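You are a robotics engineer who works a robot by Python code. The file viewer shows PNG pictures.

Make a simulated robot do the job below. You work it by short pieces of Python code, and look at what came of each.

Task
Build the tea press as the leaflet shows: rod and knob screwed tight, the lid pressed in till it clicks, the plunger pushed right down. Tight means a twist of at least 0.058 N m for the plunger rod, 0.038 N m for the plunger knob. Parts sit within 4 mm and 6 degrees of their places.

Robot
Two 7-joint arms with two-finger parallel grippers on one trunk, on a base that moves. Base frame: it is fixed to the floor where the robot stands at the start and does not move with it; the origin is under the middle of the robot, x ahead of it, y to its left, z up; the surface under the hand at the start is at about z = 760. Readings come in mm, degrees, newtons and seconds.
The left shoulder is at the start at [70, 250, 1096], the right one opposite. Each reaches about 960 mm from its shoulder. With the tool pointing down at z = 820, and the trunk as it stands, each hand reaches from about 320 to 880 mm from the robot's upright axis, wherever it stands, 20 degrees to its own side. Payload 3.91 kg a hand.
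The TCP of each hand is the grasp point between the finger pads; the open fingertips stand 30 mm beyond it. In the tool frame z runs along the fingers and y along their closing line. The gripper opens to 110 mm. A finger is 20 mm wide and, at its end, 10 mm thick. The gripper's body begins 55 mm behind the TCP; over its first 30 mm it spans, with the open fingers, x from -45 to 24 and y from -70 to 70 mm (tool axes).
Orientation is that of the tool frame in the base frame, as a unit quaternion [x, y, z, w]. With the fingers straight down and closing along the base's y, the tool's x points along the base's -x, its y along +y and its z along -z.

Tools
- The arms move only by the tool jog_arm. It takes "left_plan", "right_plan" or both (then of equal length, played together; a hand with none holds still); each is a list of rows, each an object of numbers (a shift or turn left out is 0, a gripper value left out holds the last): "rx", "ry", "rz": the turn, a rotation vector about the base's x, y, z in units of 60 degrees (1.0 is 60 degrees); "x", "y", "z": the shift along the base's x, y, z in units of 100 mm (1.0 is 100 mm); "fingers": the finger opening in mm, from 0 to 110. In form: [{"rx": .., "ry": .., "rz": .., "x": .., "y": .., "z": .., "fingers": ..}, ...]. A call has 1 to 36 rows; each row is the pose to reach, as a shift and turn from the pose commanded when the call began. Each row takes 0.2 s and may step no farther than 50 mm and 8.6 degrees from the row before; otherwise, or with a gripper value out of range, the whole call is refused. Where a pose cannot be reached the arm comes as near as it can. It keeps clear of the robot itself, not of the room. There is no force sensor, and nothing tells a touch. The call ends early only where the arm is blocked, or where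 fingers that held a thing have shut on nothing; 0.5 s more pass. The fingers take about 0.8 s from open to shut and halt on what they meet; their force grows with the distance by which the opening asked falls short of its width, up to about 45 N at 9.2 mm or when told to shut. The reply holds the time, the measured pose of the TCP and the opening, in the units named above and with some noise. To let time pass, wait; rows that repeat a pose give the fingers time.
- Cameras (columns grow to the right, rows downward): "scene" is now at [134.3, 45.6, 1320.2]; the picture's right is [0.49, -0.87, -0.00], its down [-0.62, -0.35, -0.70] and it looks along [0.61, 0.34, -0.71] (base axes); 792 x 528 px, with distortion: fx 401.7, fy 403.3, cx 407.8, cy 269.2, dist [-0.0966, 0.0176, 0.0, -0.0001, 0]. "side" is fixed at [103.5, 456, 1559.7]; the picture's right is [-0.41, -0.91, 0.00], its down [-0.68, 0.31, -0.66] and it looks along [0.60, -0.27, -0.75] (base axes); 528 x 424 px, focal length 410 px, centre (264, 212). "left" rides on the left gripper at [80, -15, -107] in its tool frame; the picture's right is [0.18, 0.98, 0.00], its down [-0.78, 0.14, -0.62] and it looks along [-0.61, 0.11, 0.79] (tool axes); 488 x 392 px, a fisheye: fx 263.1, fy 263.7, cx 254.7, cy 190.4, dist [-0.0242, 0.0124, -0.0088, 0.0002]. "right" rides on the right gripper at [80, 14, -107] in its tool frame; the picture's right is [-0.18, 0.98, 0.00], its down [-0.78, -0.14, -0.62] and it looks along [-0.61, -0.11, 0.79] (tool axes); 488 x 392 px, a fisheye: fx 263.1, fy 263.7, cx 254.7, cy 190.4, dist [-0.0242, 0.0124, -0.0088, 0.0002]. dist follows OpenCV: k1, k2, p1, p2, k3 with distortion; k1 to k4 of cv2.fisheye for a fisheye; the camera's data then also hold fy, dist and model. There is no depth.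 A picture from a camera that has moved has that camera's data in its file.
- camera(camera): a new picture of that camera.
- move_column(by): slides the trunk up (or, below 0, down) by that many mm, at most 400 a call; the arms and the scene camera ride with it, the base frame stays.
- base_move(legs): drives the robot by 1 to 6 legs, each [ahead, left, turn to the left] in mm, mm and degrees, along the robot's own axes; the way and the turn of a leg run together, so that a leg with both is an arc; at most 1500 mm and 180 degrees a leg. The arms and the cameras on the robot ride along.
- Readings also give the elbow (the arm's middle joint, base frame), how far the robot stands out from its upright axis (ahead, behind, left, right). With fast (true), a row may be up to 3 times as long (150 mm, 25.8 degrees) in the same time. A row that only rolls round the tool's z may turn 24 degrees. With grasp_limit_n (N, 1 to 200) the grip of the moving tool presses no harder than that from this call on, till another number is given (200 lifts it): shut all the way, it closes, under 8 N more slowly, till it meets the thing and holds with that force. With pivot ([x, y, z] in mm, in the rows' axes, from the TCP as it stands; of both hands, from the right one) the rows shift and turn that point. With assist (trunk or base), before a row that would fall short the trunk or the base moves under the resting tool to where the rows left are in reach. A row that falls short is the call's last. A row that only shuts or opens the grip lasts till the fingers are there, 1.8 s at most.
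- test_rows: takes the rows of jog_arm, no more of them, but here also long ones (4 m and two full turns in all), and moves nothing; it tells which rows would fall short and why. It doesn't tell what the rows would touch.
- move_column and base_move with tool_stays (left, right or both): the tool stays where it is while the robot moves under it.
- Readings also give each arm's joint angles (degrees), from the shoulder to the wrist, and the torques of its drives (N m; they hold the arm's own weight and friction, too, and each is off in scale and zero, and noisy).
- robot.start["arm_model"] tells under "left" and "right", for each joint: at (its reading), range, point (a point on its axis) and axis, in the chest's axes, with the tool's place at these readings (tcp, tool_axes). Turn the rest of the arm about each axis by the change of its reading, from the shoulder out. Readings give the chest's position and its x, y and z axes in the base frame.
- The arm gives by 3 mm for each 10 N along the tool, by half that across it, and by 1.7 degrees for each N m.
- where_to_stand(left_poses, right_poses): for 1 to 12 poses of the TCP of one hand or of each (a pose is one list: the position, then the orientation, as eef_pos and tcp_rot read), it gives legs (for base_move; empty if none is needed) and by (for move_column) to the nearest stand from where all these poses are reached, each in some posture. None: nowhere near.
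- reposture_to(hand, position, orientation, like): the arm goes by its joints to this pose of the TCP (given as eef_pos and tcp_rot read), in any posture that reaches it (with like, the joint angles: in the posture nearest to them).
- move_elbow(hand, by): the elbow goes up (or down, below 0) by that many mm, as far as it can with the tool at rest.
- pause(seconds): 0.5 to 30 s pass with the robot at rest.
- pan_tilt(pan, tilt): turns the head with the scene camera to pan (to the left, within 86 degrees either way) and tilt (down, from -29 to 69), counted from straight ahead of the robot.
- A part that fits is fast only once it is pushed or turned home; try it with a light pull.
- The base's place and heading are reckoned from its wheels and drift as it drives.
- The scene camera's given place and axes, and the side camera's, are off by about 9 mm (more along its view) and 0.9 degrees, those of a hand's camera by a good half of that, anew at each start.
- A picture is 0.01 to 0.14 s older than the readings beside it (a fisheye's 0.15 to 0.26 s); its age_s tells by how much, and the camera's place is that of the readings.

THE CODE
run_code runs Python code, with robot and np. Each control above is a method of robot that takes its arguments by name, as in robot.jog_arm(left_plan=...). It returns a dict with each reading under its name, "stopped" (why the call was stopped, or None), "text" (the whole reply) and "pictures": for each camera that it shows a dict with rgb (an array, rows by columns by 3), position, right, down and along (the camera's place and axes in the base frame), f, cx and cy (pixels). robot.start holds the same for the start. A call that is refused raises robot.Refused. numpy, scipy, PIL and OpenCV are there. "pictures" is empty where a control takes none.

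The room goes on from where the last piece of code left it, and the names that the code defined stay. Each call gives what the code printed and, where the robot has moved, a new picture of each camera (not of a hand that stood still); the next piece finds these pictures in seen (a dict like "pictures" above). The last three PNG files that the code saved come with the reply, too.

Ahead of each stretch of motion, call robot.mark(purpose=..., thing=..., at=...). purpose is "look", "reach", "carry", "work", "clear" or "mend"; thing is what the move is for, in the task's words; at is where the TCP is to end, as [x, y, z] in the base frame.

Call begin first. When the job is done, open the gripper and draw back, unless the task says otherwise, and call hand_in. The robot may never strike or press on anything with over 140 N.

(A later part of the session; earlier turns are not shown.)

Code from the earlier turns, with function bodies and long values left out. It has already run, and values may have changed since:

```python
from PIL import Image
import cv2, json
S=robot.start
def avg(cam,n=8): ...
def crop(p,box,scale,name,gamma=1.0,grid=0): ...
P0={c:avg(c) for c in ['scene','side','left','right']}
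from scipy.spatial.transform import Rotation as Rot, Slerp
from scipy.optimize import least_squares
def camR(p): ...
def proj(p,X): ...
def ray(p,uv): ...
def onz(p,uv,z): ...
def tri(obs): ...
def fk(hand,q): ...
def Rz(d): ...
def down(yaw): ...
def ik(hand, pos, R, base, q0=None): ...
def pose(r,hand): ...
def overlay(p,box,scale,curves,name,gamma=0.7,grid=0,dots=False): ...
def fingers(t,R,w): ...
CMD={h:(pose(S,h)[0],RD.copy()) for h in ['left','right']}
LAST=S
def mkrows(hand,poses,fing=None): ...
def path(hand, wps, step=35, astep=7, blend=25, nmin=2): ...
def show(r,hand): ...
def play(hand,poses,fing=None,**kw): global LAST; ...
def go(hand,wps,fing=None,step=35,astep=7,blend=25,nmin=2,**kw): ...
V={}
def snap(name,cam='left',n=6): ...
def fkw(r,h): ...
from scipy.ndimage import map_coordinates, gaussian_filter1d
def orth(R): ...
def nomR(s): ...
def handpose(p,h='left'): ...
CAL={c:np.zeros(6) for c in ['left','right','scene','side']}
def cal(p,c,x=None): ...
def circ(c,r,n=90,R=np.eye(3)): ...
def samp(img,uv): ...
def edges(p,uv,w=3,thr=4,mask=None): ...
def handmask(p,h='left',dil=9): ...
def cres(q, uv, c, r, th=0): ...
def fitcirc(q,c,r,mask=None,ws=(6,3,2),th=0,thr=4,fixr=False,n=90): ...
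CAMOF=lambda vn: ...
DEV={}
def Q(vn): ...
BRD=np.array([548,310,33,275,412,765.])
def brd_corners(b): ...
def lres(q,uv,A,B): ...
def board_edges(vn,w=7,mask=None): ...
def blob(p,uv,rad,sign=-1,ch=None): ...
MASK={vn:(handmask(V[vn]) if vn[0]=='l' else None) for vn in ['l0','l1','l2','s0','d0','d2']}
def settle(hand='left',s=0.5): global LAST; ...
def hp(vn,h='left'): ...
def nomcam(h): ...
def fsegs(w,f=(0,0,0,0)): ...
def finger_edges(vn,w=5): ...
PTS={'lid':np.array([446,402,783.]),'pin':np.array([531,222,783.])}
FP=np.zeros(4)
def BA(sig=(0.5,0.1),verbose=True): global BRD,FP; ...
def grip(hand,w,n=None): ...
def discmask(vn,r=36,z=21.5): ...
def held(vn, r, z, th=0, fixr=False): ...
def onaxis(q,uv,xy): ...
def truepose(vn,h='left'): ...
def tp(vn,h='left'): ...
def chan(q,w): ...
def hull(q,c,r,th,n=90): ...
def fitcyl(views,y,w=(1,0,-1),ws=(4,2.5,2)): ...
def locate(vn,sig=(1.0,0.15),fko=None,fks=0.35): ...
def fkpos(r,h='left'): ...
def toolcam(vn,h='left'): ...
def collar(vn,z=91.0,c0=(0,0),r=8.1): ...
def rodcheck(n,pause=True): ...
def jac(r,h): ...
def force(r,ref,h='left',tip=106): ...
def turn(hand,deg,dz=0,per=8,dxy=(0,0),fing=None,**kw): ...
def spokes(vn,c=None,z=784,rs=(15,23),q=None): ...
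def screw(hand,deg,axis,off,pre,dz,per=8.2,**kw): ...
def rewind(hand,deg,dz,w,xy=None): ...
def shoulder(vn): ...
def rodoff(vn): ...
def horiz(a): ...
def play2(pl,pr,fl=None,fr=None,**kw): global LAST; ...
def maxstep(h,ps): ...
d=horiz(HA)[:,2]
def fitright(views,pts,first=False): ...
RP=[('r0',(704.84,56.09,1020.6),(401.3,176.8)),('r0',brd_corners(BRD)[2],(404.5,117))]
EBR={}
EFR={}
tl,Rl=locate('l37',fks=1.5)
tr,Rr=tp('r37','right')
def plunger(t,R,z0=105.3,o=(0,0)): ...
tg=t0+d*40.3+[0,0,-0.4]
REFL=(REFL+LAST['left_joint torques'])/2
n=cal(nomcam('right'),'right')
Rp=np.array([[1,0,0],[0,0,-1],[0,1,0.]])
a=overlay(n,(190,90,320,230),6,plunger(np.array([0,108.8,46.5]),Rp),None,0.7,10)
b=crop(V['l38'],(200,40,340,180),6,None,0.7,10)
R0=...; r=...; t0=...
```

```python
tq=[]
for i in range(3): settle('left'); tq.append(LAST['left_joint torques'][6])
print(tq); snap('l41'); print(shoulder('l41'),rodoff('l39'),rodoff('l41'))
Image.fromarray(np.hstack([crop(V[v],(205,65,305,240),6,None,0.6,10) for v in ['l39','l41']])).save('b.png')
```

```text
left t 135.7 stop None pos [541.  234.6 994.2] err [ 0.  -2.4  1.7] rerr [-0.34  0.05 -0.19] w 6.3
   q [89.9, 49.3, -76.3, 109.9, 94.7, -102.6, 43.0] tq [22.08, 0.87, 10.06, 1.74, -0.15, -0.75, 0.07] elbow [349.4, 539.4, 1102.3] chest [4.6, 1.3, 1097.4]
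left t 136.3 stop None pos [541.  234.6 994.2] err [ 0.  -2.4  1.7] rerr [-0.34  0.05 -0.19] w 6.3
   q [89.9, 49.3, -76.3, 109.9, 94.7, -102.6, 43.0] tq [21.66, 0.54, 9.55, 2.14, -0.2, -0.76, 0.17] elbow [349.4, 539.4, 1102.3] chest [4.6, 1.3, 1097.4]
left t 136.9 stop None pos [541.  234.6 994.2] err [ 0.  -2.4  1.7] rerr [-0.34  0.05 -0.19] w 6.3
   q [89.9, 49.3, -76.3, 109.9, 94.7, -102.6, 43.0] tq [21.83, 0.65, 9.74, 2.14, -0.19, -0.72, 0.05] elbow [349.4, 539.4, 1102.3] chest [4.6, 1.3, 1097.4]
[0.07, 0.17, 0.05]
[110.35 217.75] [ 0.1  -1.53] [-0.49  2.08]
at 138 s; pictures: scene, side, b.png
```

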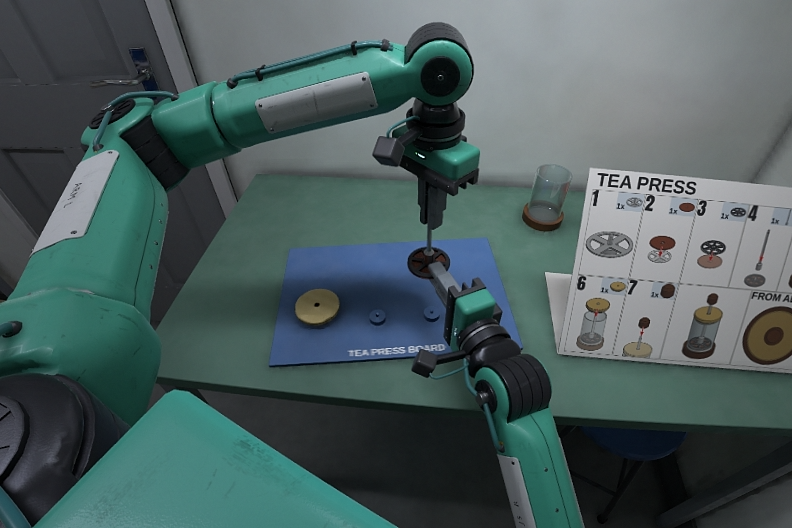

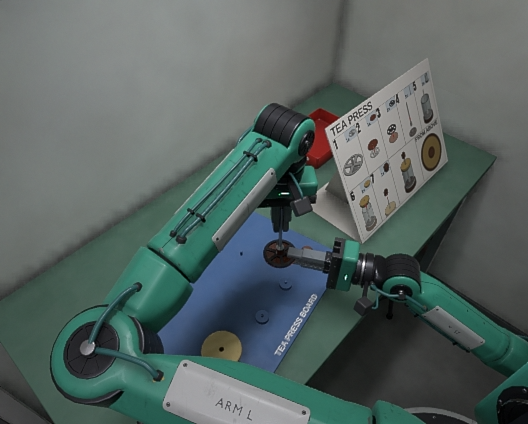

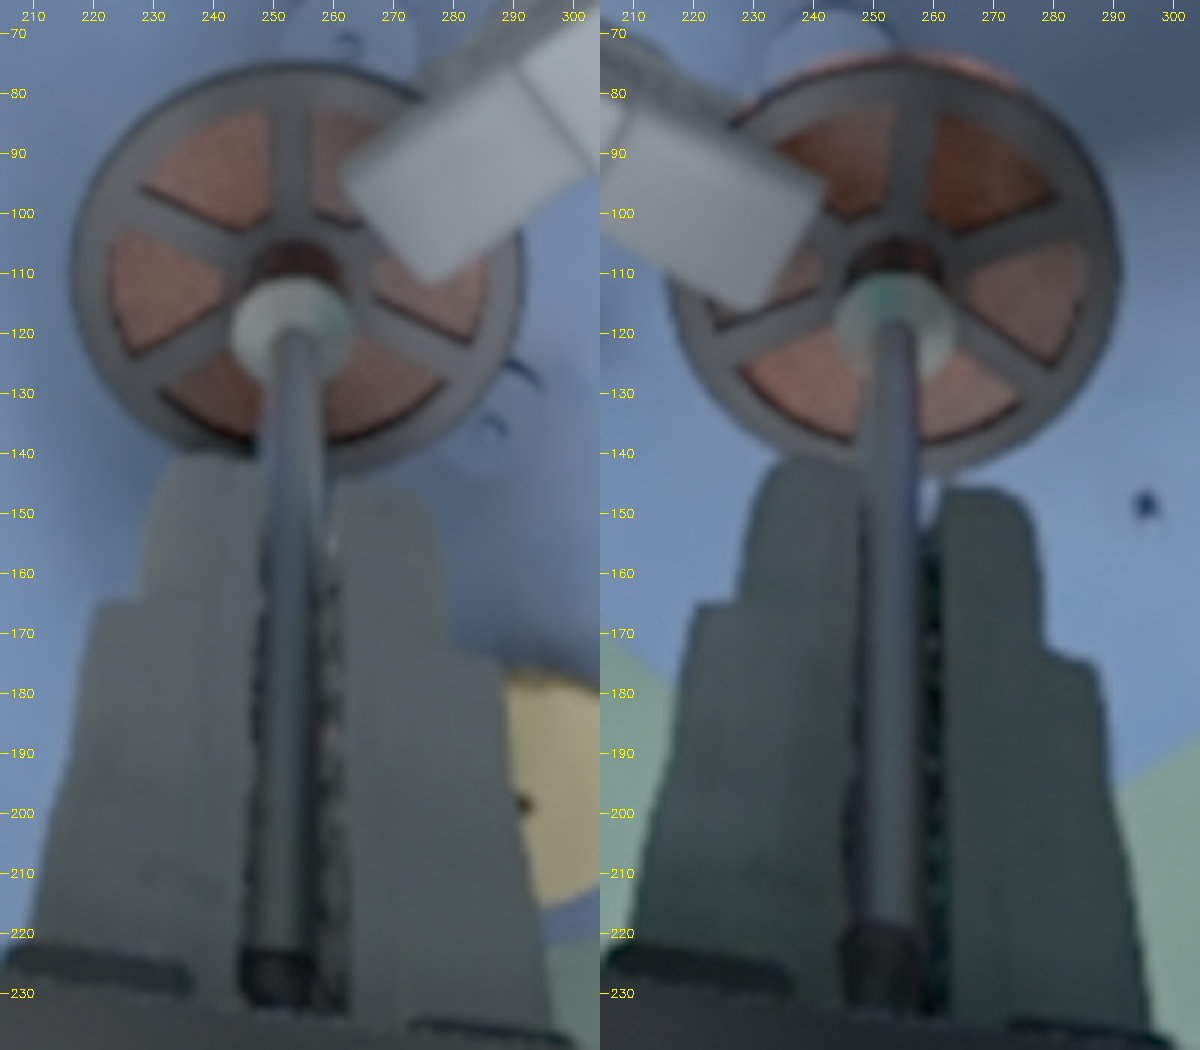

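```python
ims=[]
for vn in ['l37','l36','l16','l21']:
    cs=[np.array([[x,0,z] for z in np.linspace(300,1000,15)]) for x in (0,100,190)]+[np.array([[x,0,760] for x in np.linspace(-100,190,10)])]
    ims.append(overlay(Q(vn),(0,0,488,392),1.7,cs,None,0.45))
Image.fromarray(np.vstack([np.hstack(ims[:2]),np.hstack(ims[2:])])).save('a.png')
def P7(p,R): return [float(x) for x in p]+[float(x) for x in Rot.from_matrix(R).as_quat()]
G=np.array([906,123.3,0])
w=robot.where_to_stand(left_poses=[P7(G+[0,0,1030],down(0)),P7(G+[0,0,885],down(0)),P7((444,403,803),down(30)),P7(G+[0,0,902],horiz(-60))],right_poses=[P7(G+[0,0,950],down(60)),P7((584,143,803),down(30))]); print(w['text'])
```

```text
legs: [[300.0, 0.0, 0.0], [0.0, 0.0, 15.0]]
by: 100.0
at 140 s; pictures: scene, side, a.png
```

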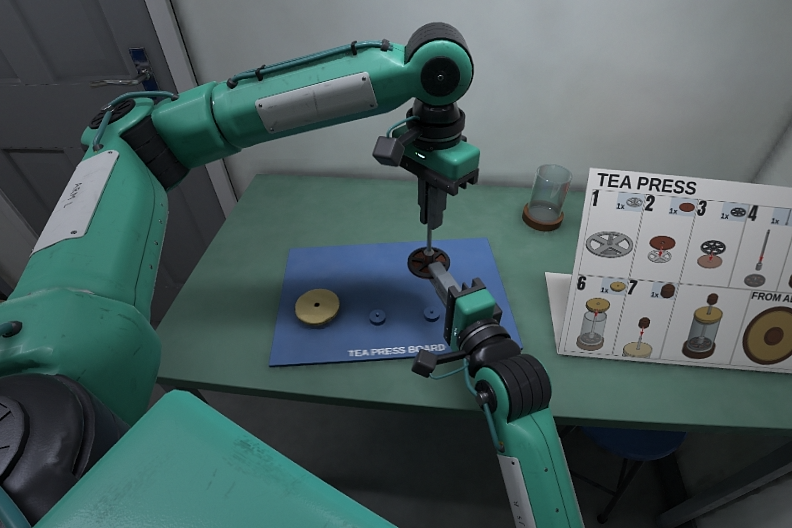

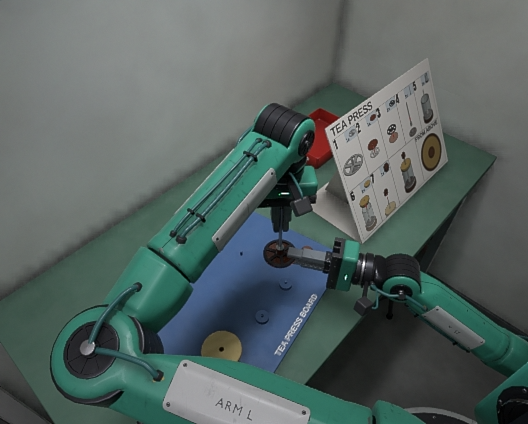

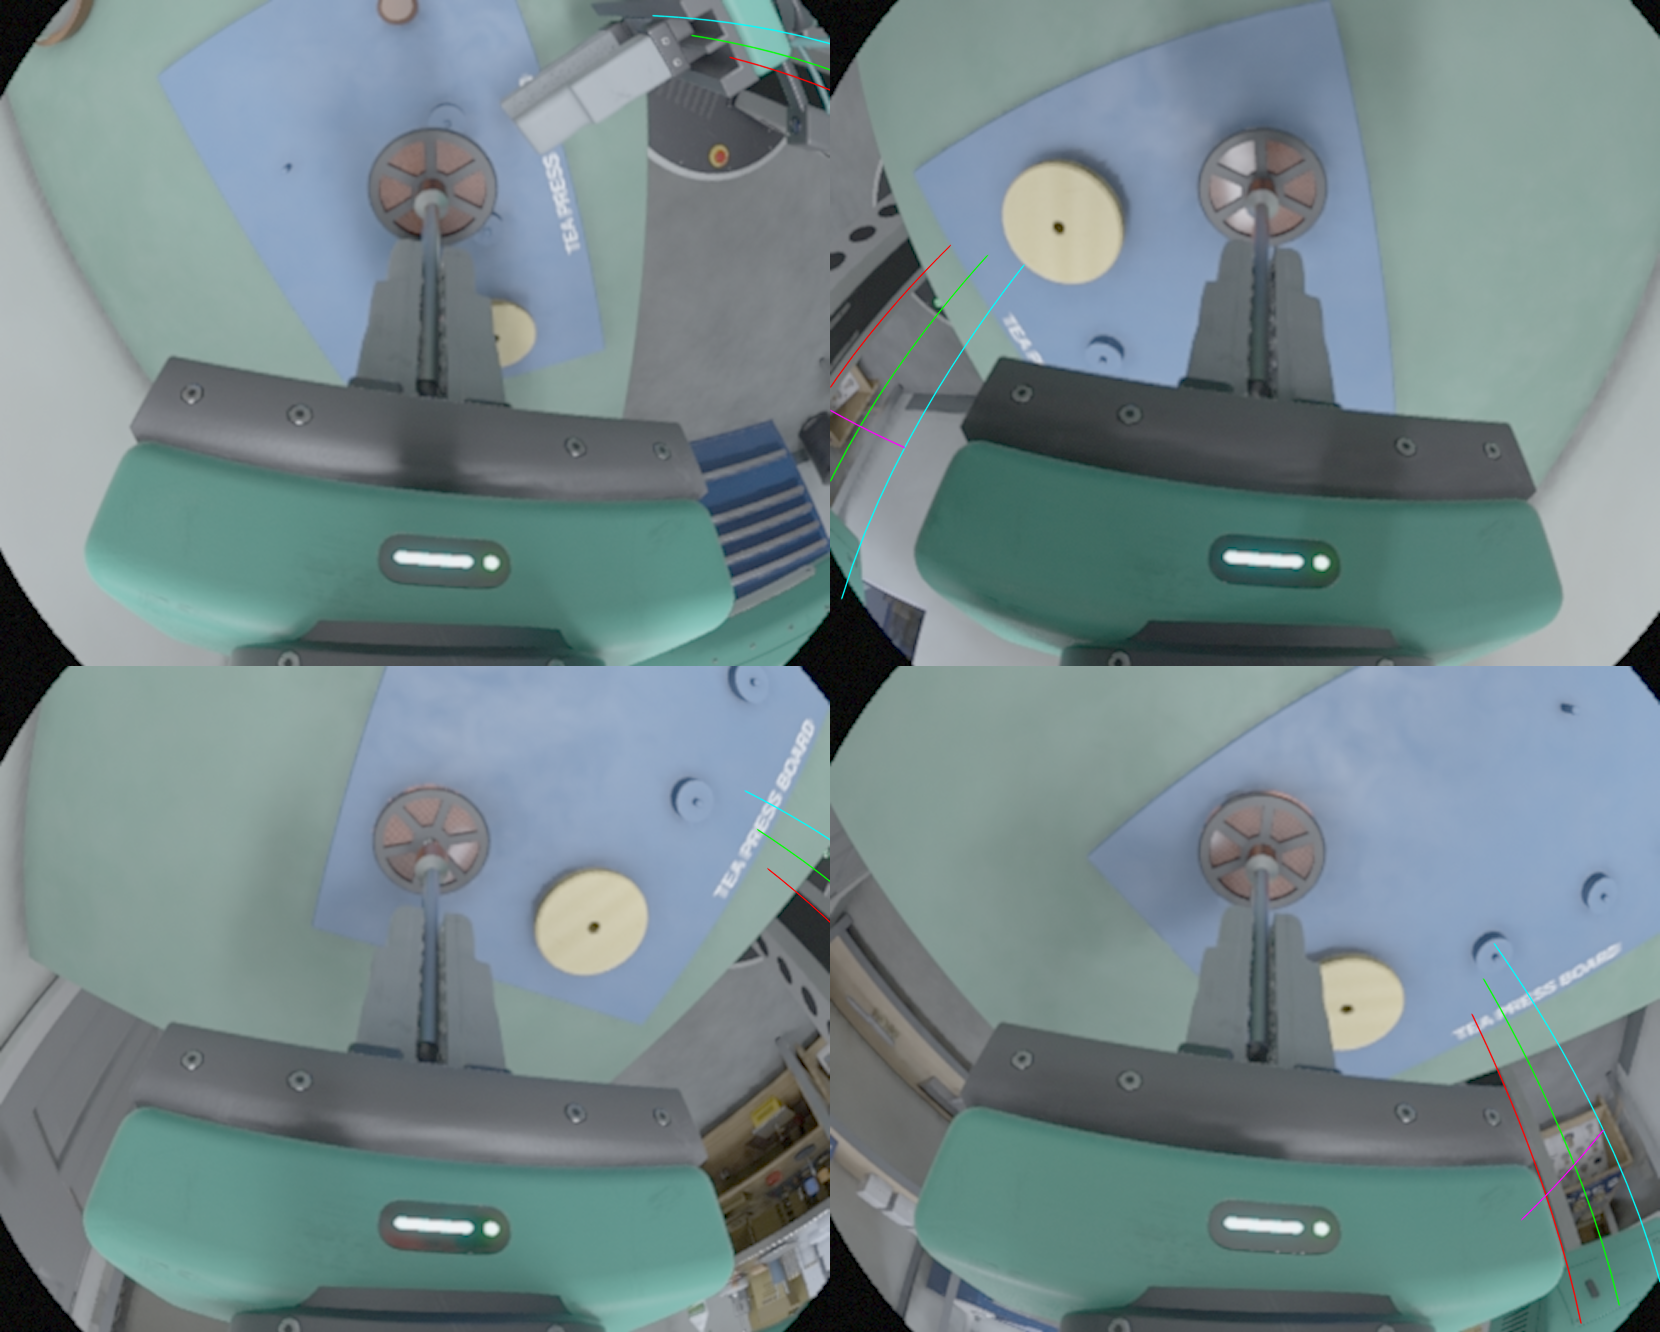

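```python
for uv in [(422,285),(470,318),(526,356)]:
    X=onz(Q('d0'),uv,0)[0]; print(X,X[:2]@[-0.4,0.917])
for uv in [(333,83),(496,158)]:
    X=onz(Q('d0'),uv,760)[0]; print(X,X[:2]@[-0.4,0.917],X[:2]@[0.917,0.4])
base=(220,55,13,1226)
q=LAST['left_joint angles']
for k,v,R in [('up',G+[0,0,1030],down(0)),('in',G+[0,0,885],down(0)),('mid',(600,350,950),down(20)),('lidup',(444,403,860),down(30)),('lid',(444,403,803),down(30)),('hold',G+[0,0,902]-22*horiz(-50)[:,2],horiz(-50)@Rz(90)),('hold2',G+[0,0,902]-22*horiz(-50)[:,2],horiz(-50)@Rz(-90))]:
    q,e,el=ik('left',v,R,base,q); print(k,q.round(),round(e,1),el.round(),R[:,0])
t0,R0=CMD['right']
pr=path('right',[(t0-d*55,R0),((420,-170,960),down(25))],step=32,blend=25)
q=LAST['right_joint angles']
for t,R in pr: q,e,el=ik('right',t,R,(0,0,0,1096),q)
print(len(pr),q.round(),e,el.round(),robot.test_rows(right_plan=mkrows('right',pr))['text'])
for k,v,R in [('knob',(584,143,803),down(60)),('top',G+[0,0,950],down(60))]:
    q,e,el=ik('right',v,R,base,q); print(k,q.round(),round(e,1),el.round())
crop(V['d0'],(328,60,528,424),3,'a.png',0.5,20)
```

```text
[ 698.48 -553.12    0.  ] -786.599865503453
[ 491.42 -632.65    0.  ] -776.7100424862011
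[ 279.9  -716.01    0.  ] -768.5433445753102
[1214.82 -301.35  760.  ] -762.2684998876236 993.4533178290689
[ 668.17 -527.68  760.  ] -751.1473530271121 401.6380548888571
up [ 87.  -2. -85.  56.  84. -92.  45.] 0.0 [ 629.  369. 1206.] [-1.  0.  0.]
in [ 76.  -4. -90.  50.  79. -82.  42.] 0.0 [ 620.  352. 1132.] [-1.  0.  0.]
mid [ 78.  52. -92. 127.  78. -85.  82.] 0.0 [ 412.  667. 1174.] [-0.94 -0.34  0.  ]
lidup [  64.   73. -103.  142.   54.  -74.   92.] 0.0 [ 266.  707. 1164.] [-0.87 -0.5   0.  ]
lid [  59.   69. -107.  136.   47.  -69.   94.] 0.0 [ 280.  701. 1140.] [-0.87 -0.5   0.  ]
hold [  75.   19. -119.   79.   90.   36.  172.] 11.5 [ 567.  508. 1122.] [ 0. -0.  1.]
hold2 [  76.   18. -121.   77.   86.   37.   -2.] 0.0 [ 571.  503. 1127.] [ 0.  0. -1.]
22 [  69.   41.  -56.  130.  -90.  115. -121.] 0.00017900244579156687 [ 366. -502.  994.] every row is in reach
knob [  49.   20.  -87.  113. -130.   95. -137.] 0.0 [ 654. -220.  976.]
top [  87.   20.  -99.   74.  -90.   80. -172.] 4.3 [ 744. -205. 1206.]
at 142 s; pictures: scene, side, a.png
```

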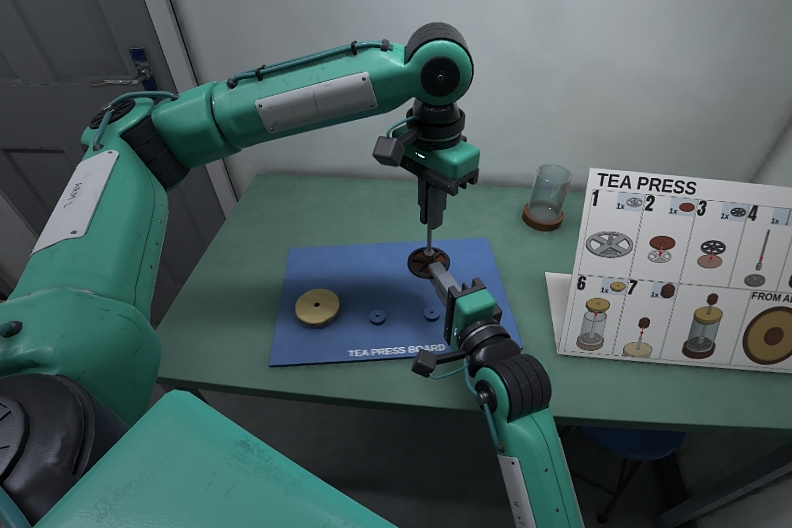

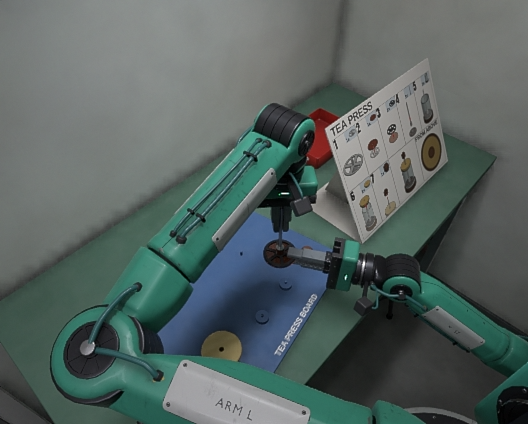

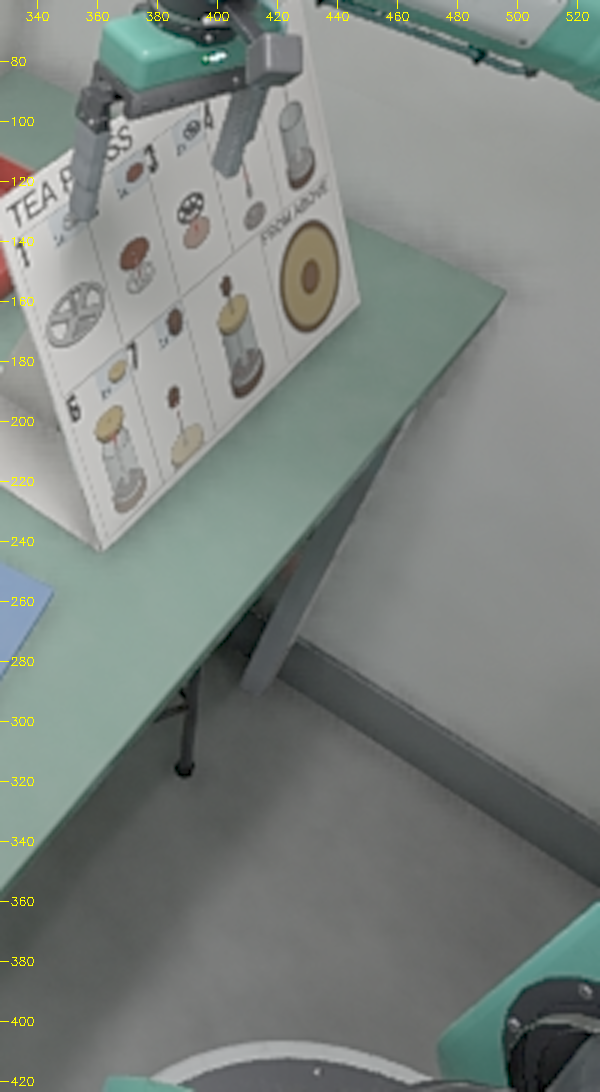

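```python
robot.mark(purpose='clear',thing='plunger plates',at=[481,160,888])
r=grip('right',44)
t0,R0=CMD['right']; KY=35
pr=path('right',[(t0-d*55+[0,0,3],R0),((560,143,880),down(KY)),((584.8,143.6,850),down(KY)),((584.8,143.6,801),down(KY))],step=26,astep=7.5,blend=16)
pl=[CMD['left']]*4+path('left',[((625,362,1005),down(0))],nmin=12)
pl=pl+[pl[-1]]*(len(pr)-len(pl))
print(len(pr),maxstep('right',pr)); print(np.array([p[0] for p in pr]).round())
tx=robot.test_rows(left_plan=mkrows('left',pl),right_plan=mkrows('right',pr))['text']; print(tx)
if tx.startswith('every row') and r['right_gripper_width']>40:
    robot.mark(purpose='reach',thing='plunger knob',at=[584,143,802])
    r=play2(pl,pr)
    settle('right'); snap('r42','right'); snap('l42'); snap('s42','scene'); snap('d42','side')
    MASK['r42']=handmask(V['r42'],'right'); t,R=locate('r42',fks=2)
    overlay(Q('r42'),(170,90,330,240),6,[circ([584.2,142.8,790.4],9),circ([584.2,142.8,778],13)],'a.png',0.7,10)
```

```text
right t 142.6 stop None pos [511.1 197.4 886.9] err [-1.38 -2.38  2.3 ] rerr [-0.15  0.05  0.05] w 43.9
   q [10.8, -7.6, -43.1, 108.1, -164.0, 31.9, -101.8] tq [12.58, -11.75, 2.75, 8.87, 0.07, -0.83, -0.14] elbow [158.6, -182.3, 713.5] chest [4.6, 1.4, 1097.4]
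27 (np.float64(17.18519282461167), np.float64(7.1742661914021175))
[[506. 192. 885.]
 [499. 182. 886.]
 [490. 171. 887.]
 [483. 161. 887.]
 [482. 156. 887.]
 [486. 155. 887.]
 [490. 155. 887.]
 [495. 154. 886.]
 [500. 153. 886.]
 [505. 152. 885.]
 [510. 151. 885.]
 [515. 150. 884.]
 [520. 150. 884.]
 [525. 149. 883.]
 [531. 148. 883.]
 [536. 147. 882.]
 [541. 146. 882.]
 [546. 145. 881.]
 [551. 145. 881.]
 [555. 144. 880.]
 [561. 143. 877.]
 [571. 143. 866.]
 [581. 144. 852.]
 [585. 144. 837.]
 [585. 144. 823.]
 [585. 144. 811.]
 [585. 144. 801.]]
every row is in reach
left t 148.5 stop None pos [ 623.5  361.8 1006.4] err [-1.5 -0.2  1.4] rerr [-0.    0.11 -0.11] w 6.3
   q [92.1, 53.9, -77.5, 90.9, 91.4, -104.1, 37.2] tq [22.04, -0.74, 9.03, 2.34, -0.01, -0.25, 0.14] elbow [322.5, 562.7, 1108.7] chest [4.6, 2.0, 1095.7]
right t 148.5 stop None pos [584.2 140.4 801.8] err [-0.6 -3.2  0.8] rerr [ 0.22  0.07 -0.09] w 43.9
   q [71.3, -3.3, -79.1, 71.4, -111.7, 94.5, -143.0] tq [27.59, -4.19, 10.58, 3.4, 0.03, 0.04, -0.11] elbow [449.8, -206.8, 971.7] chest [4.6, 2.0, 1095.7]
right t 149.0 stop None pos [584.2 140.4 802.1] err [-0.6 -3.2  1.1] rerr [ 0.25 -0.04 -0.09] w 43.9
   q [71.3, -3.3, -79.1, 71.4, -111.7, 94.5, -143.0] tq [27.51, -4.05, 10.58, 3.13, -0.01, 0.06, -0.15] elbow [449.8, -206.8, 971.7] chest [4.6, 2.0, 1095.7]
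  located [26, 15, 15, 0] [ 0.06 -0.02  0.74 -0.05  0.13  0.02] 2.7
r42 true [584.13 141.5  803.  ] -cmd [-0.67 -2.1   2.  ] [0.42 0.04 0.02] -read [-0.07  1.1   0.9 ] -cam [ 0.34  0.56 -0.54] -fk [ 3.11  1.89 -2.72]
at 149 s; pictures: scene, right, left, side, a.png
```

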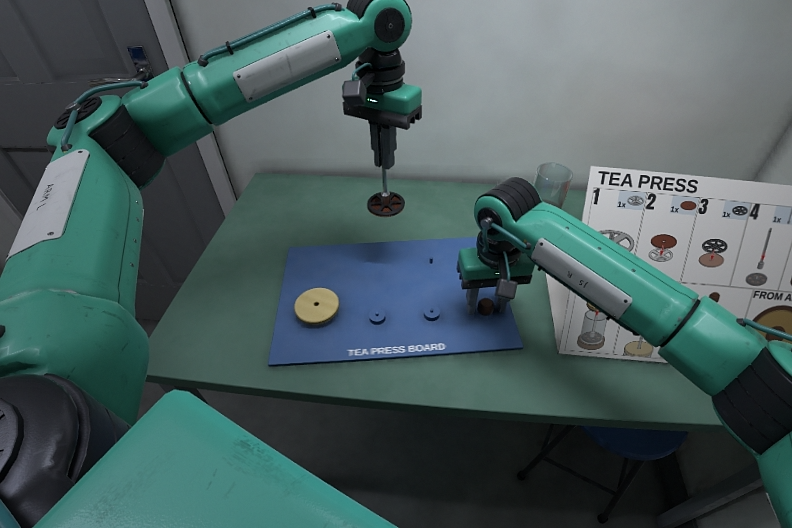

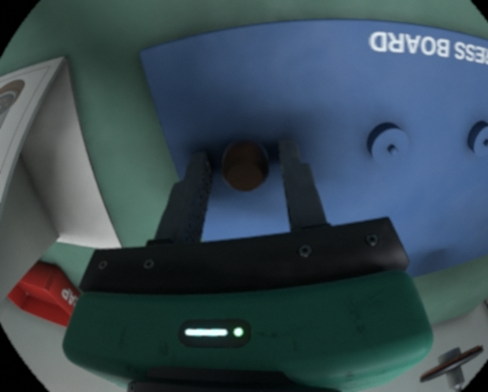

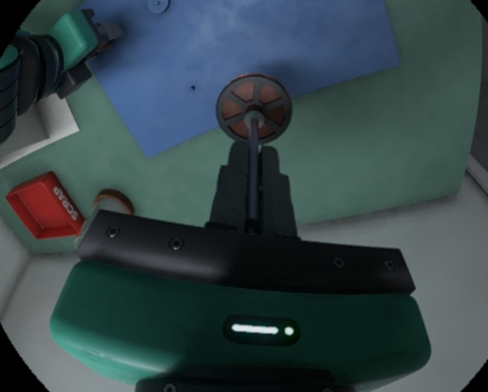

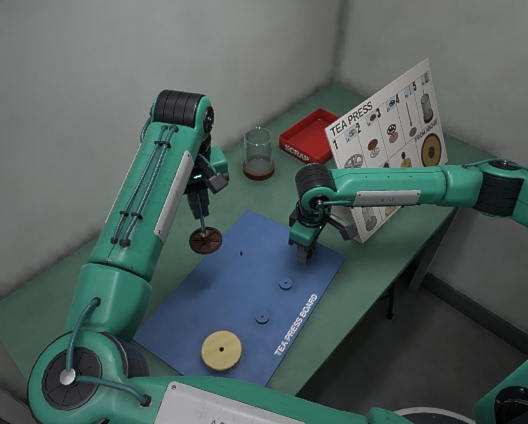

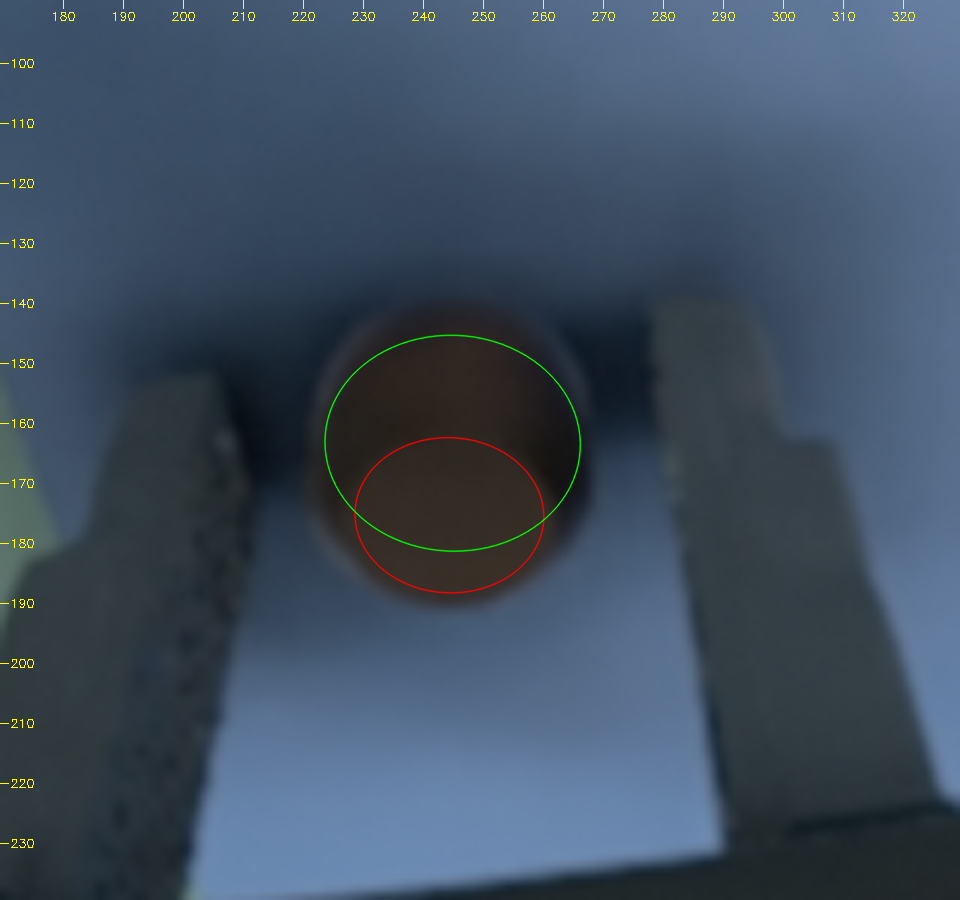

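```python
t0,R0=CMD['right']; t1=t0+[0,0.6,-0.8]
r=play('right',[(t1,R0)]*2,[36,0],grasp_limit_n=25)
snap('r43','right'); MASK['r43']=handmask(V['r43'],'right'); t,R=locate('r43',fks=2); KO=R.T@(np.array([584.2,142.8,765.7])-t); print(KO)
if 24<r['right_gripper_width']<32:
    pr=path('right',[(t1+[0,0,60],R0),((520,30,950),down(25)),((455,-210,985),down(10))],step=36,blend=28)
    tx=robot.test_rows(right_plan=mkrows('right',pr))['text']; print(tx)
    if tx.startswith('every row'):
        robot.mark(purpose='carry',thing='plunger knob',at=[455,-210,985])
        r=play('right',pr); settle('right'); snap('r44','right'); snap('s44','scene'); snap('d44','side'); snap('l44')
        Image.fromarray(np.hstack([crop(V[v],(190,110,310,220),7,None,0.6,10) for v in ['r43','r44']])).save('a.png')
        print(LAST['text'])
```

```text
right t 150.3 stop None pos [584.5 141.5 799.7] err [-0.3 -2.7 -0.5] rerr [ 0.08  0.51 -0.2 ] w 27.4
   q [71.2, -3.5, -79.1, 70.7, -111.5, 94.5, -143.3] tq [27.12, -3.28, 10.73, 2.08, -0.48, 0.34, -0.19] elbow [449.3, -203.9, 969.8] chest [4.3, 2.2, 1095.7]
  located [26, 16, 15, 0] [ 0.73  0.31  0.23 -0.16  0.2   0.12] 5.1
r43 true [585.02 142.02 801.08] -cmd [ 0.22 -2.18  0.88] [ 0.35  0.42 -0.01] -read [0.52 0.52 1.38] -cam [0.12 1.41 0.22] -fk [ 3.14  2.16 -2.58]
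[ 0.14  0.79 35.38]
every row is in reach
right t 154.2 stop None pos [ 453.7 -213.8  985.1] err [-1.3 -3.8  0.1] rerr [-0.23 -0.02  0.1 ] w 27.4
   q [87.3, 52.2, -73.6, 125.6, -83.4, 102.6, -116.2] tq [20.06, -0.85, 10.09, -1.32, -0.08, 0.16, -0.16] elbow [329.8, -552.5, 1095.7] chest [4.3, 1.3, 1100.7]
right t 154.8 stop None pos [ 454.  -213.9  985.3] err [-1.  -3.9  0.3] rerr [-0.23 -0.02  0.1 ] w 27.4
   q [87.3, 52.2, -73.6, 125.6, -83.4, 102.6, -116.3] tq [19.7, -0.42, 10.26, -1.2, -0.01, 0.03, -0.15] elbow [329.8, -552.5, 1095.7] chest [4.5, 1.4, 1100.7]
time: 154.8
left_eef_pos: [624.6, 361.0, 1005.9]
left_tcp_rot: [0.002, 1.0, 0.0, -0.001]
left_gripper_width: 6.3
left_joint angles: [91.5, 54.0, -77.7, 91.0, 91.1, -103.4, 37.1]
left_joint torques: [21.81, -0.83, 9.68, 3.0, -0.08, -0.22, 0.07]
left_elbow: [321.9, 563.8, 1110.9]
right_eef_pos: [454.0, -213.9, 985.3]
right_tcp_rot: [-0.088, 0.996, -0.002, 0.0]
right_gripper_width: 27.4
right_joint angles: [87.3, 52.2, -73.6, 125.6, -83.4, 102.6, -116.3]
right_joint torques: [19.7, -0.42, 10.26, -1.2, -0.01, 0.03, -0.15]
right_elbow: [329.8, -552.5, 1095.7]
trunk travel left (down, up): [-537.0, 403.0]
robot x, y, heading: [-0.5, 0.5, 0.1]
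stands out: [678.0, 290.0, 641.0, 630.0]
chest position: [4.5, 1.4, 1100.7]
chest axes: [[1.0, -0.0001, -0.0039], [0.0001, 1.0, -0.0004], [0.0039, 0.0004, 1.0]]
head pan, tilt: [29.2, 45.2]
at 155 s; pictures: scene, right, side, a.png
```

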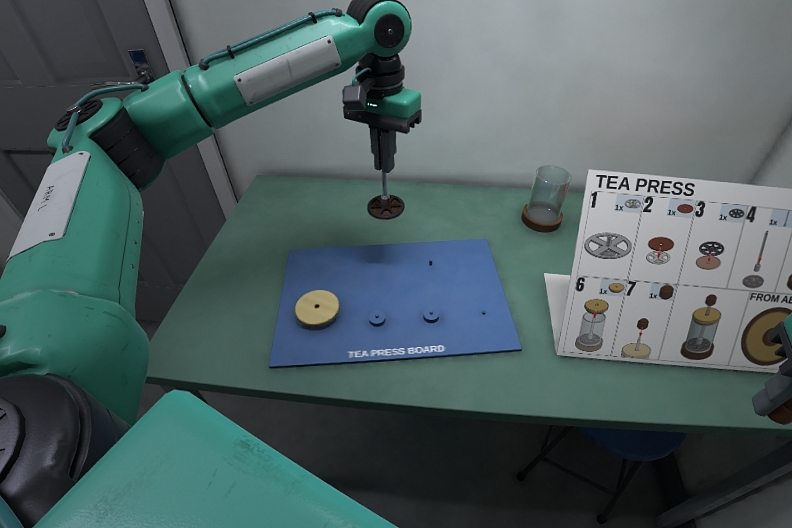

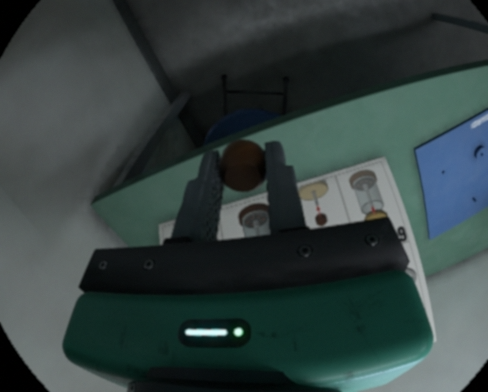

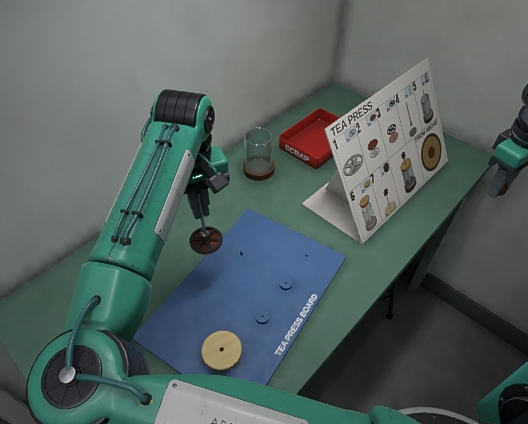

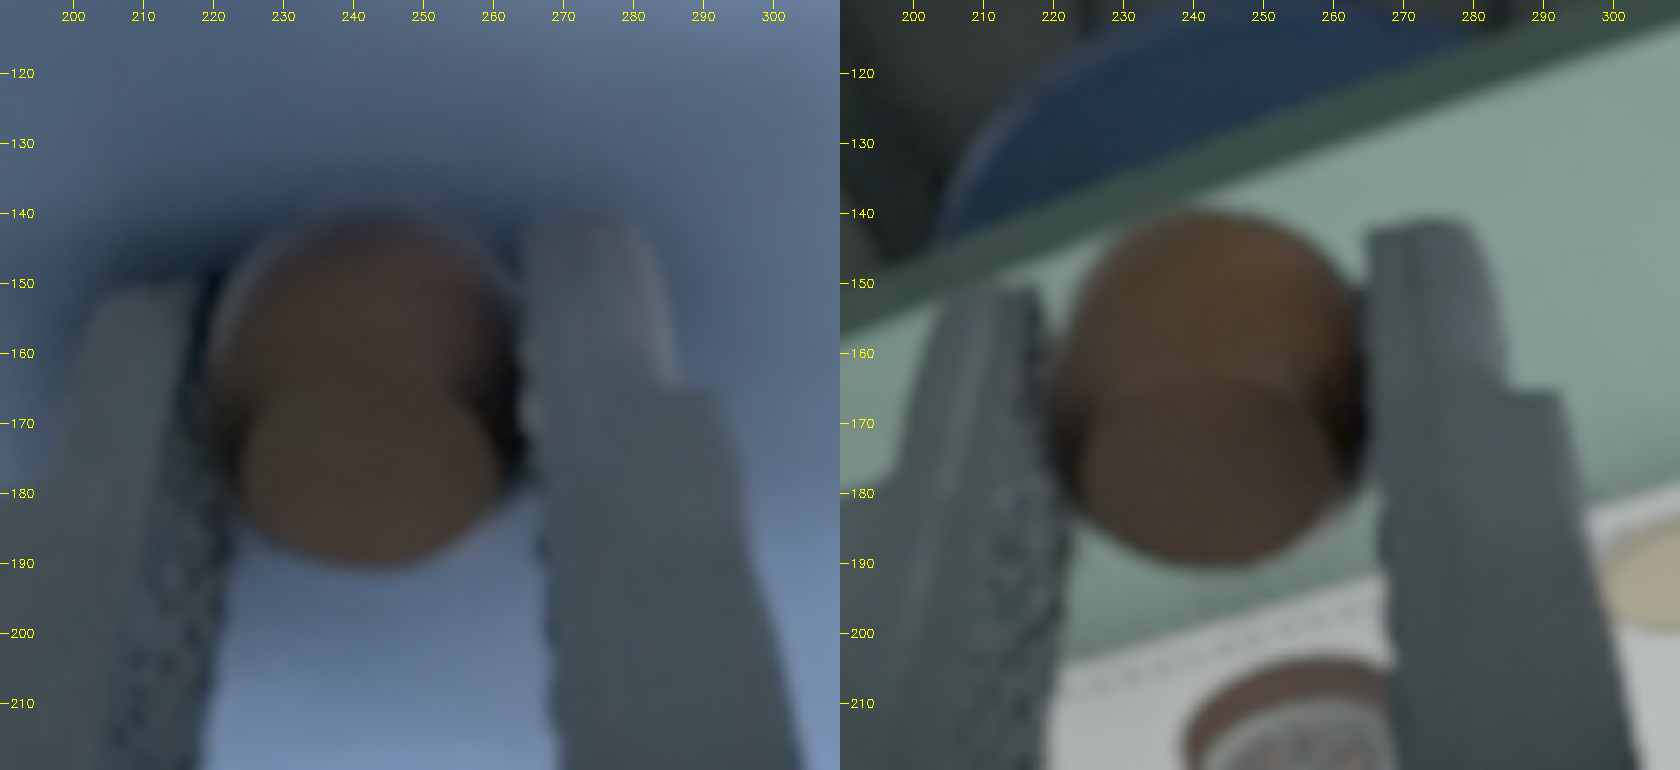

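```python
X=onz(Q('l37'),[(455,248),(410,257)],0); print('cabinet',X); print('stool',onz(Q('r44'),[(224,77),(287,78)],0))
if X[:,1].min()>900:
    robot.mark(purpose='carry',thing='plunger, to the glass',at=[625,361,1006])
    r=robot.move_column(by=125,tool_stays='left'); print(r['stopped'],r['left_eef_pos'],r['right_eef_pos'],r['right_elbow'],r['chest position'])
    if r['stopped'] is None and r['right_eef_pos'][2]>1090:
        r=robot.base_move(legs=[[225,35,13]],tool_stays='left'); LAST=r; print(r['text'])
```

```text
cabinet [[-1505.71  1255.59     0.  ]
 [-1007.05  1403.75     0.  ]]
stool [[ 627.55 -340.83    0.  ]
 [ 631.66  -76.61    0.  ]]
None [622.7, 361.3, 1005.7] [453.9, -213.9, 1110.0] [328.8, -555.7, 1222.1] [4.1, 1.7, 1226.9]
time: 162.6
left_eef_pos: [627.9, 364.2, 1006.7]
left_tcp_rot: [-0.002, 1.0, -0.001, 0.0]
left_gripper_width: 6.3
left_joint angles: [80.0, 51.4, -83.1, 125.0, 84.3, -92.7, 59.9]
left_joint torques: [17.31, 0.95, 8.1, 3.71, -0.03, -0.17, 0.04]
left_elbow: [415.4, 672.4, 1180.5]
right_eef_pos: [716.2, -41.6, 1111.1]
right_tcp_rot: [-0.203, 0.979, -0.001, 0.001]
right_gripper_width: 27.4
right_joint angles: [87.3, 52.2, -73.5, 125.5, -83.3, 102.7, -116.3]
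right_joint torques: [19.52, -0.93, 10.47, -1.23, 0.04, 0.14, -0.18]
right_elbow: [675.2, -402.5, 1218.7]
trunk travel left (down, up): [-661.0, 279.0]
robot x, y, heading: [219.2, 65.7, 13.5]
stands out: [511.0, 290.0, 622.0, 630.0]
chest position: [228.0, 61.8, 1226.7]
chest axes: [[0.973, 0.2309, -0.0038], [-0.2309, 0.973, -0.0001], [0.0036, 0.001, 1.0]]
head pan, tilt: [29.2, 45.2]
at 163 s; pictures: scene, right, left, side
```

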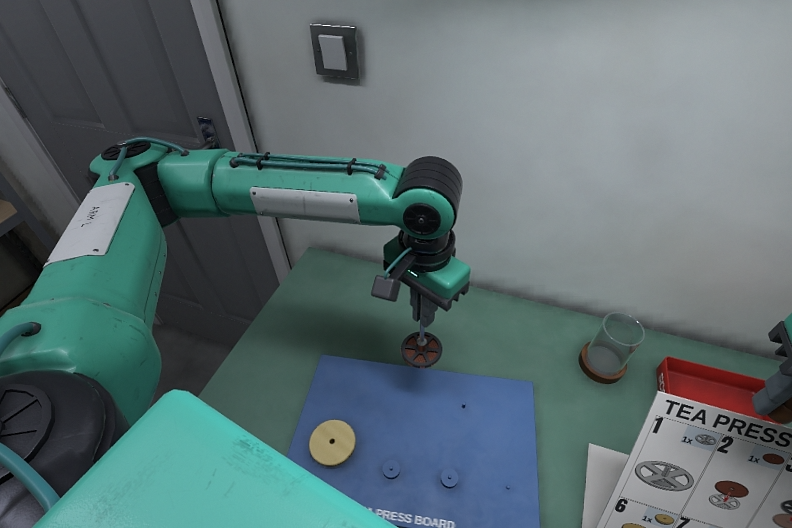

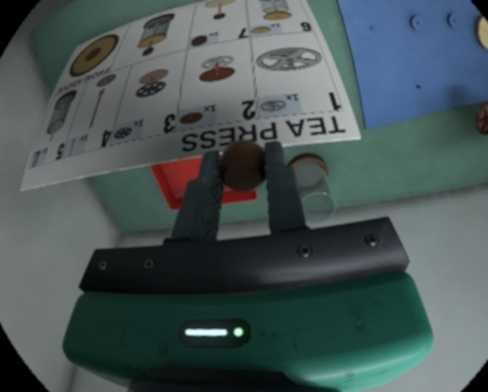

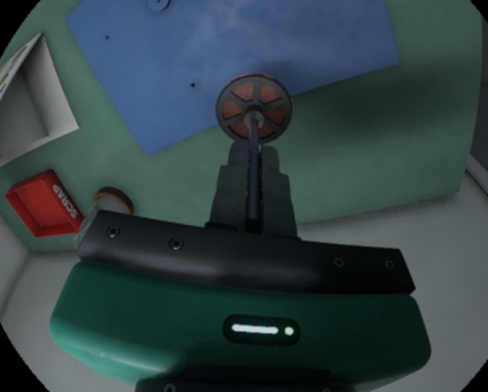

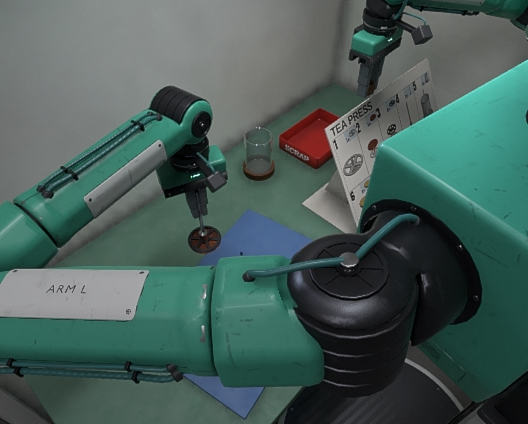

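```python
for h in ['left','right']:
    t,R=pose(LAST,h); yaw=np.degrees(np.arctan2(-R[0,1],R[1,1])); CMD[h]=(t,down(yaw)); print(h,t,yaw)
snap('l45'); snap('r45','right'); snap('s45','scene'); snap('d45','side')
MASK['l45']=handmask(V['l45']); cv2.circle(MASK['l45'],(254,111),42,1,-1); MASK['r45']=handmask(V['r45'],'right'); cv2.circle(MASK['r45'],(488,118),22,1,-1)
m=np.zeros((528,792),np.uint8); cv2.circle(m,(421,350),26,1,-1); cv2.fillPoly(m,[np.array([(170,380),(415,528),(0,528)],np.int32)],1); MASK['s45']=m
vs=['l45','r45','s45']; B0=BRD.copy()
for w in (7,3):
    ee={v:board_edges(v,w,MASK[v]) for v in vs}
    def f(x,vs=vs):
        b=B0.copy(); b[:3]+=x; C=brd_corners(b)
        return np.concatenate([lres(Q(v),e,C[i],C[(i+1)%4]) for v in vs for i,e in enumerate(ee[v]) if len(e)])
    for v in vs: print(v,[len(e) for e in ee[v]],least_squares(lambda x:f(x,[v]),np.zeros(3),loss='cauchy').x)
    s=least_squares(f,np.zeros(3),loss='cauchy'); BRD=B0.copy(); BRD[:3]+=s.x; print(s.x)
DR=s.x
a=crop(V['s45'],(570,305,650,390),9,None,0.7,10); b=crop(V['r45'],(275,145,355,230),9,None,0.7,10)
Image.fromarray(np.hstack([a,b])).save('a.png')
```

```text
left [ 627.9  364.2 1006.7] 0.22918304165708572
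right [ 716.2  -41.6 1111.1] 23.42894524320925
l45 [0, 50, 35, 16] [1.41 1.77 0.17]
r45 [0, 47, 35, 0] [ 0.54 -4.52 -0.13]
s45 [0, 46, 41, 36] [0.47 1.67 0.12]
[0.86 1.42 0.1 ]
l45 [0, 50, 35, 16] [1.4  1.77 0.16]
r45 [0, 48, 35, 0] [ 0.2  -4.1  -0.05]
s45 [0, 46, 41, 36] [0.49 1.67 0.12]
[0.88 1.4  0.1 ]
at 163 s; pictures: a.png
```

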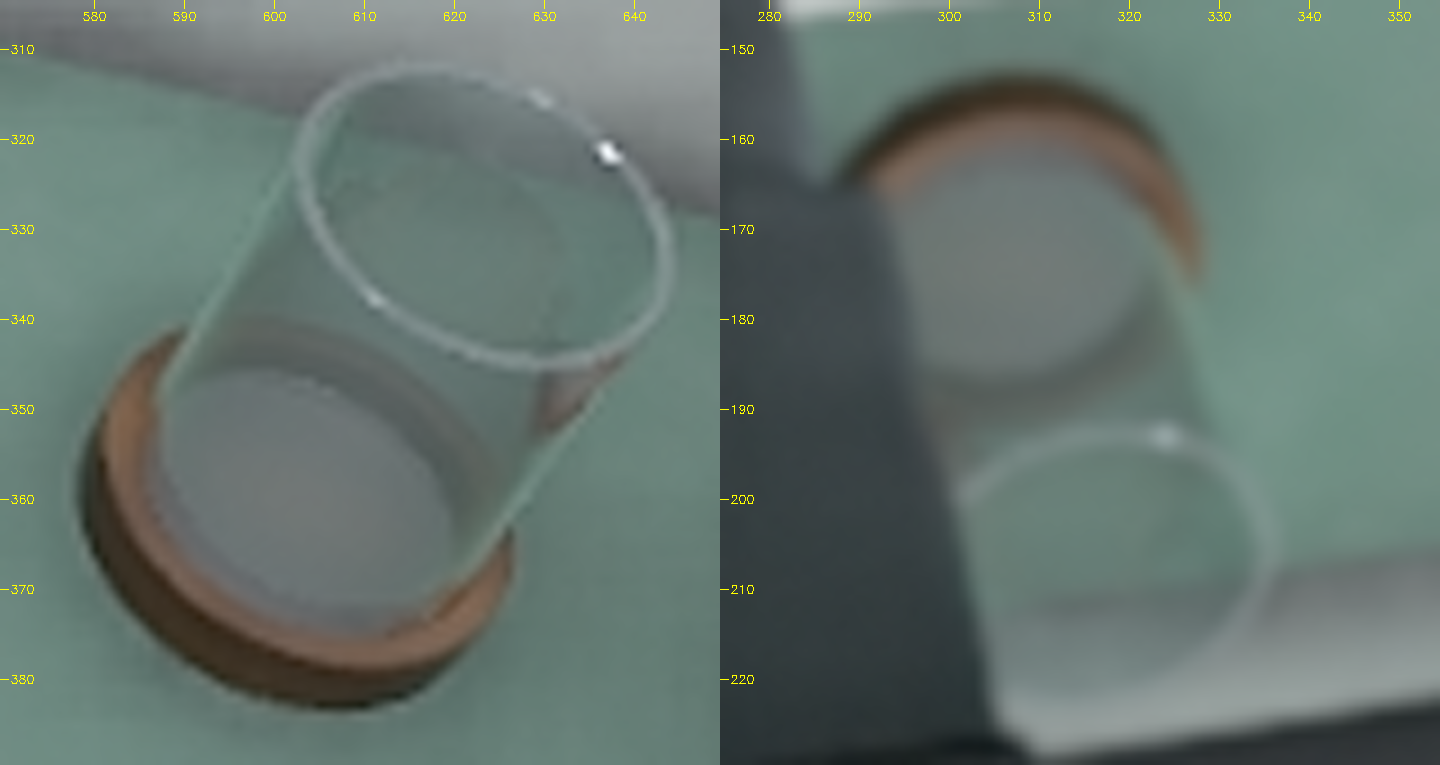

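```python
DR=np.array([1.1,1.7,0.14]); BRD=B0.copy(); BRD[:3]+=DR
def tonew(X): 
    c=np.array([B0[0],B0[1],0]); return Rz(DR[2])@(np.asarray(X)-c)+c+[DR[0],DR[1],0]
def Qn(vn):
    q=dict(Q(vn))
    if vn[0]=='d' or int(vn[1:].split('_')[0])<45:
        q['position']=tonew(q['position'])
        for k in ['right','down','along']: q[k]=Rz(DR[2])@q[k]
    return q
for k in PTS: PTS[k]=tonew(PTS[k])
def ridges(p,uv,w=3,thr=1.0,mask=None,sg=8):
    tg=np.gradient(uv,axis=0); tg/=np.linalg.norm(tg,axis=1)[:,None]+1e-9; nr=np.stack([tg[:,1],-tg[:,0]],1)
    s=np.arange(-w-2,w+2.01,.1); pts=uv[:,None]+nr[:,None]*s[None,:,None]
    g=-gaussian_filter1d(samp(p['rgb'].astype(float),pts)@[.5,0,.5],sg,axis=1,order=2,mode='nearest')*100; g=g[:,20:-20]; pts=pts[:,20:-20]
    i=g.argmax(1); out=pts[np.arange(len(uv)),i]; H,W=p['rgb'].shape[:2]
    ok=(i>2)&(i<g.shape[1]-3)&(g.max(1)>thr)&(out[:,0]>2)&(out[:,0]<W-3)&(out[:,1]>2)&(out[:,1]<H-3); out=out[ok]
    if mask is not None: out=out[mask[np.round(out[:,1]).astype(int),np.round(out[:,0]).astype(int)]==0]
    return out
def fitrim(q,c,r=35.5,mask=None,ws=(4,2,1.5),fixr=False):
    c=np.array(c,float)
    for w in ws:
        uv=ridges(q,proj(q,circ(c,r,90)),w,1.0,mask)
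        s=least_squares(lambda x:np.r_[cres(q,uv,[x[0],x[1],c[2]],x[2]),(x[2]-r)*(100 if fixr else 0)],[c[0],c[1],r],loss='cauchy',f_scale=0.4); c[:2]=s.x[:2]; r=s.x[2]
    return c,r,uv,np.median(np.abs(s.fun))
G=tonew([906,123.3,880.6]); ER={}
for v in ['s45','d45','s44','s0']:
    c,rr,e,er=fitrim(Qn(v),G); ER[v]=e; print(v,c,rr,er)
robot.mark(purpose='carry',thing='plunger, into the glass',at=[907.5,126,888])
GY=-45
r=go('left',[((760,250,1050),down(-22)),((G[0]+.5,G[1]+1.5,1052),down(GY))],None,step=30,blend=40)
settle(); snap('l46'); snap('s46','scene'); snap('r46','right'); snap('d46','side'); t,R=hp('l46')
overlay(Q('l46'),(180,20,330,170),6,[circ(G,35.5),circ([G[0],G[1],780.5],43.5),circ([G[0],G[1],760.5],43.5)],'a.png',0.8,10)
crop(V['l46'],(180,20,330,170),6,'b.png',0.8,10)
```

```text
s45 [906.92 126.58 880.6 ] 36.00304147674392 0.08680596853192626
d45 [908.09 126.99 880.6 ] 35.9348696278152 0.11068160698389043
s44 [909.96 126.31 880.6 ] 38.12322114664449 0.15604875477885252
s0 [909.98 126.22 880.6 ] 38.177200626094574 0.2011015221865381
left t 166.6 stop None pos [ 906.6  128.7 1052.2] err [-1.45  1.32  0.2 ] rerr [ 0.06 -0.15 -0.03] w 6.3
   q [89.3, -1.8, -85.4, 57.8, 86.7, -93.3, 1.1] tq [29.39, -0.52, 8.2, 3.45, -0.11, -0.1, 0.07] elbow [629.1, 380.7, 1223.2] chest [229.3, 61.0, 1225.7]
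left t 167.1 stop None pos [ 907.2  126.6 1052. ] err [-0.85 -0.78  0.  ] rerr [-0.04 -0.11 -0.03] w 6.3
   q [89.4, -2.0, -85.4, 57.7, 86.7, -93.4, 1.1] tq [29.15, -0.3, 7.81, 3.66, -0.12, -0.27, 0.16] elbow [631.3, 378.7, 1220.9] chest [229.3, 60.7, 1225.7]
  camTCP [ 906.57  127.72 1053.68] -cmd [-1.48  0.34  1.68] [-0.02 -0.05 -0.01]
at 167 s; pictures: scene, left, side, a.png, b.png
```

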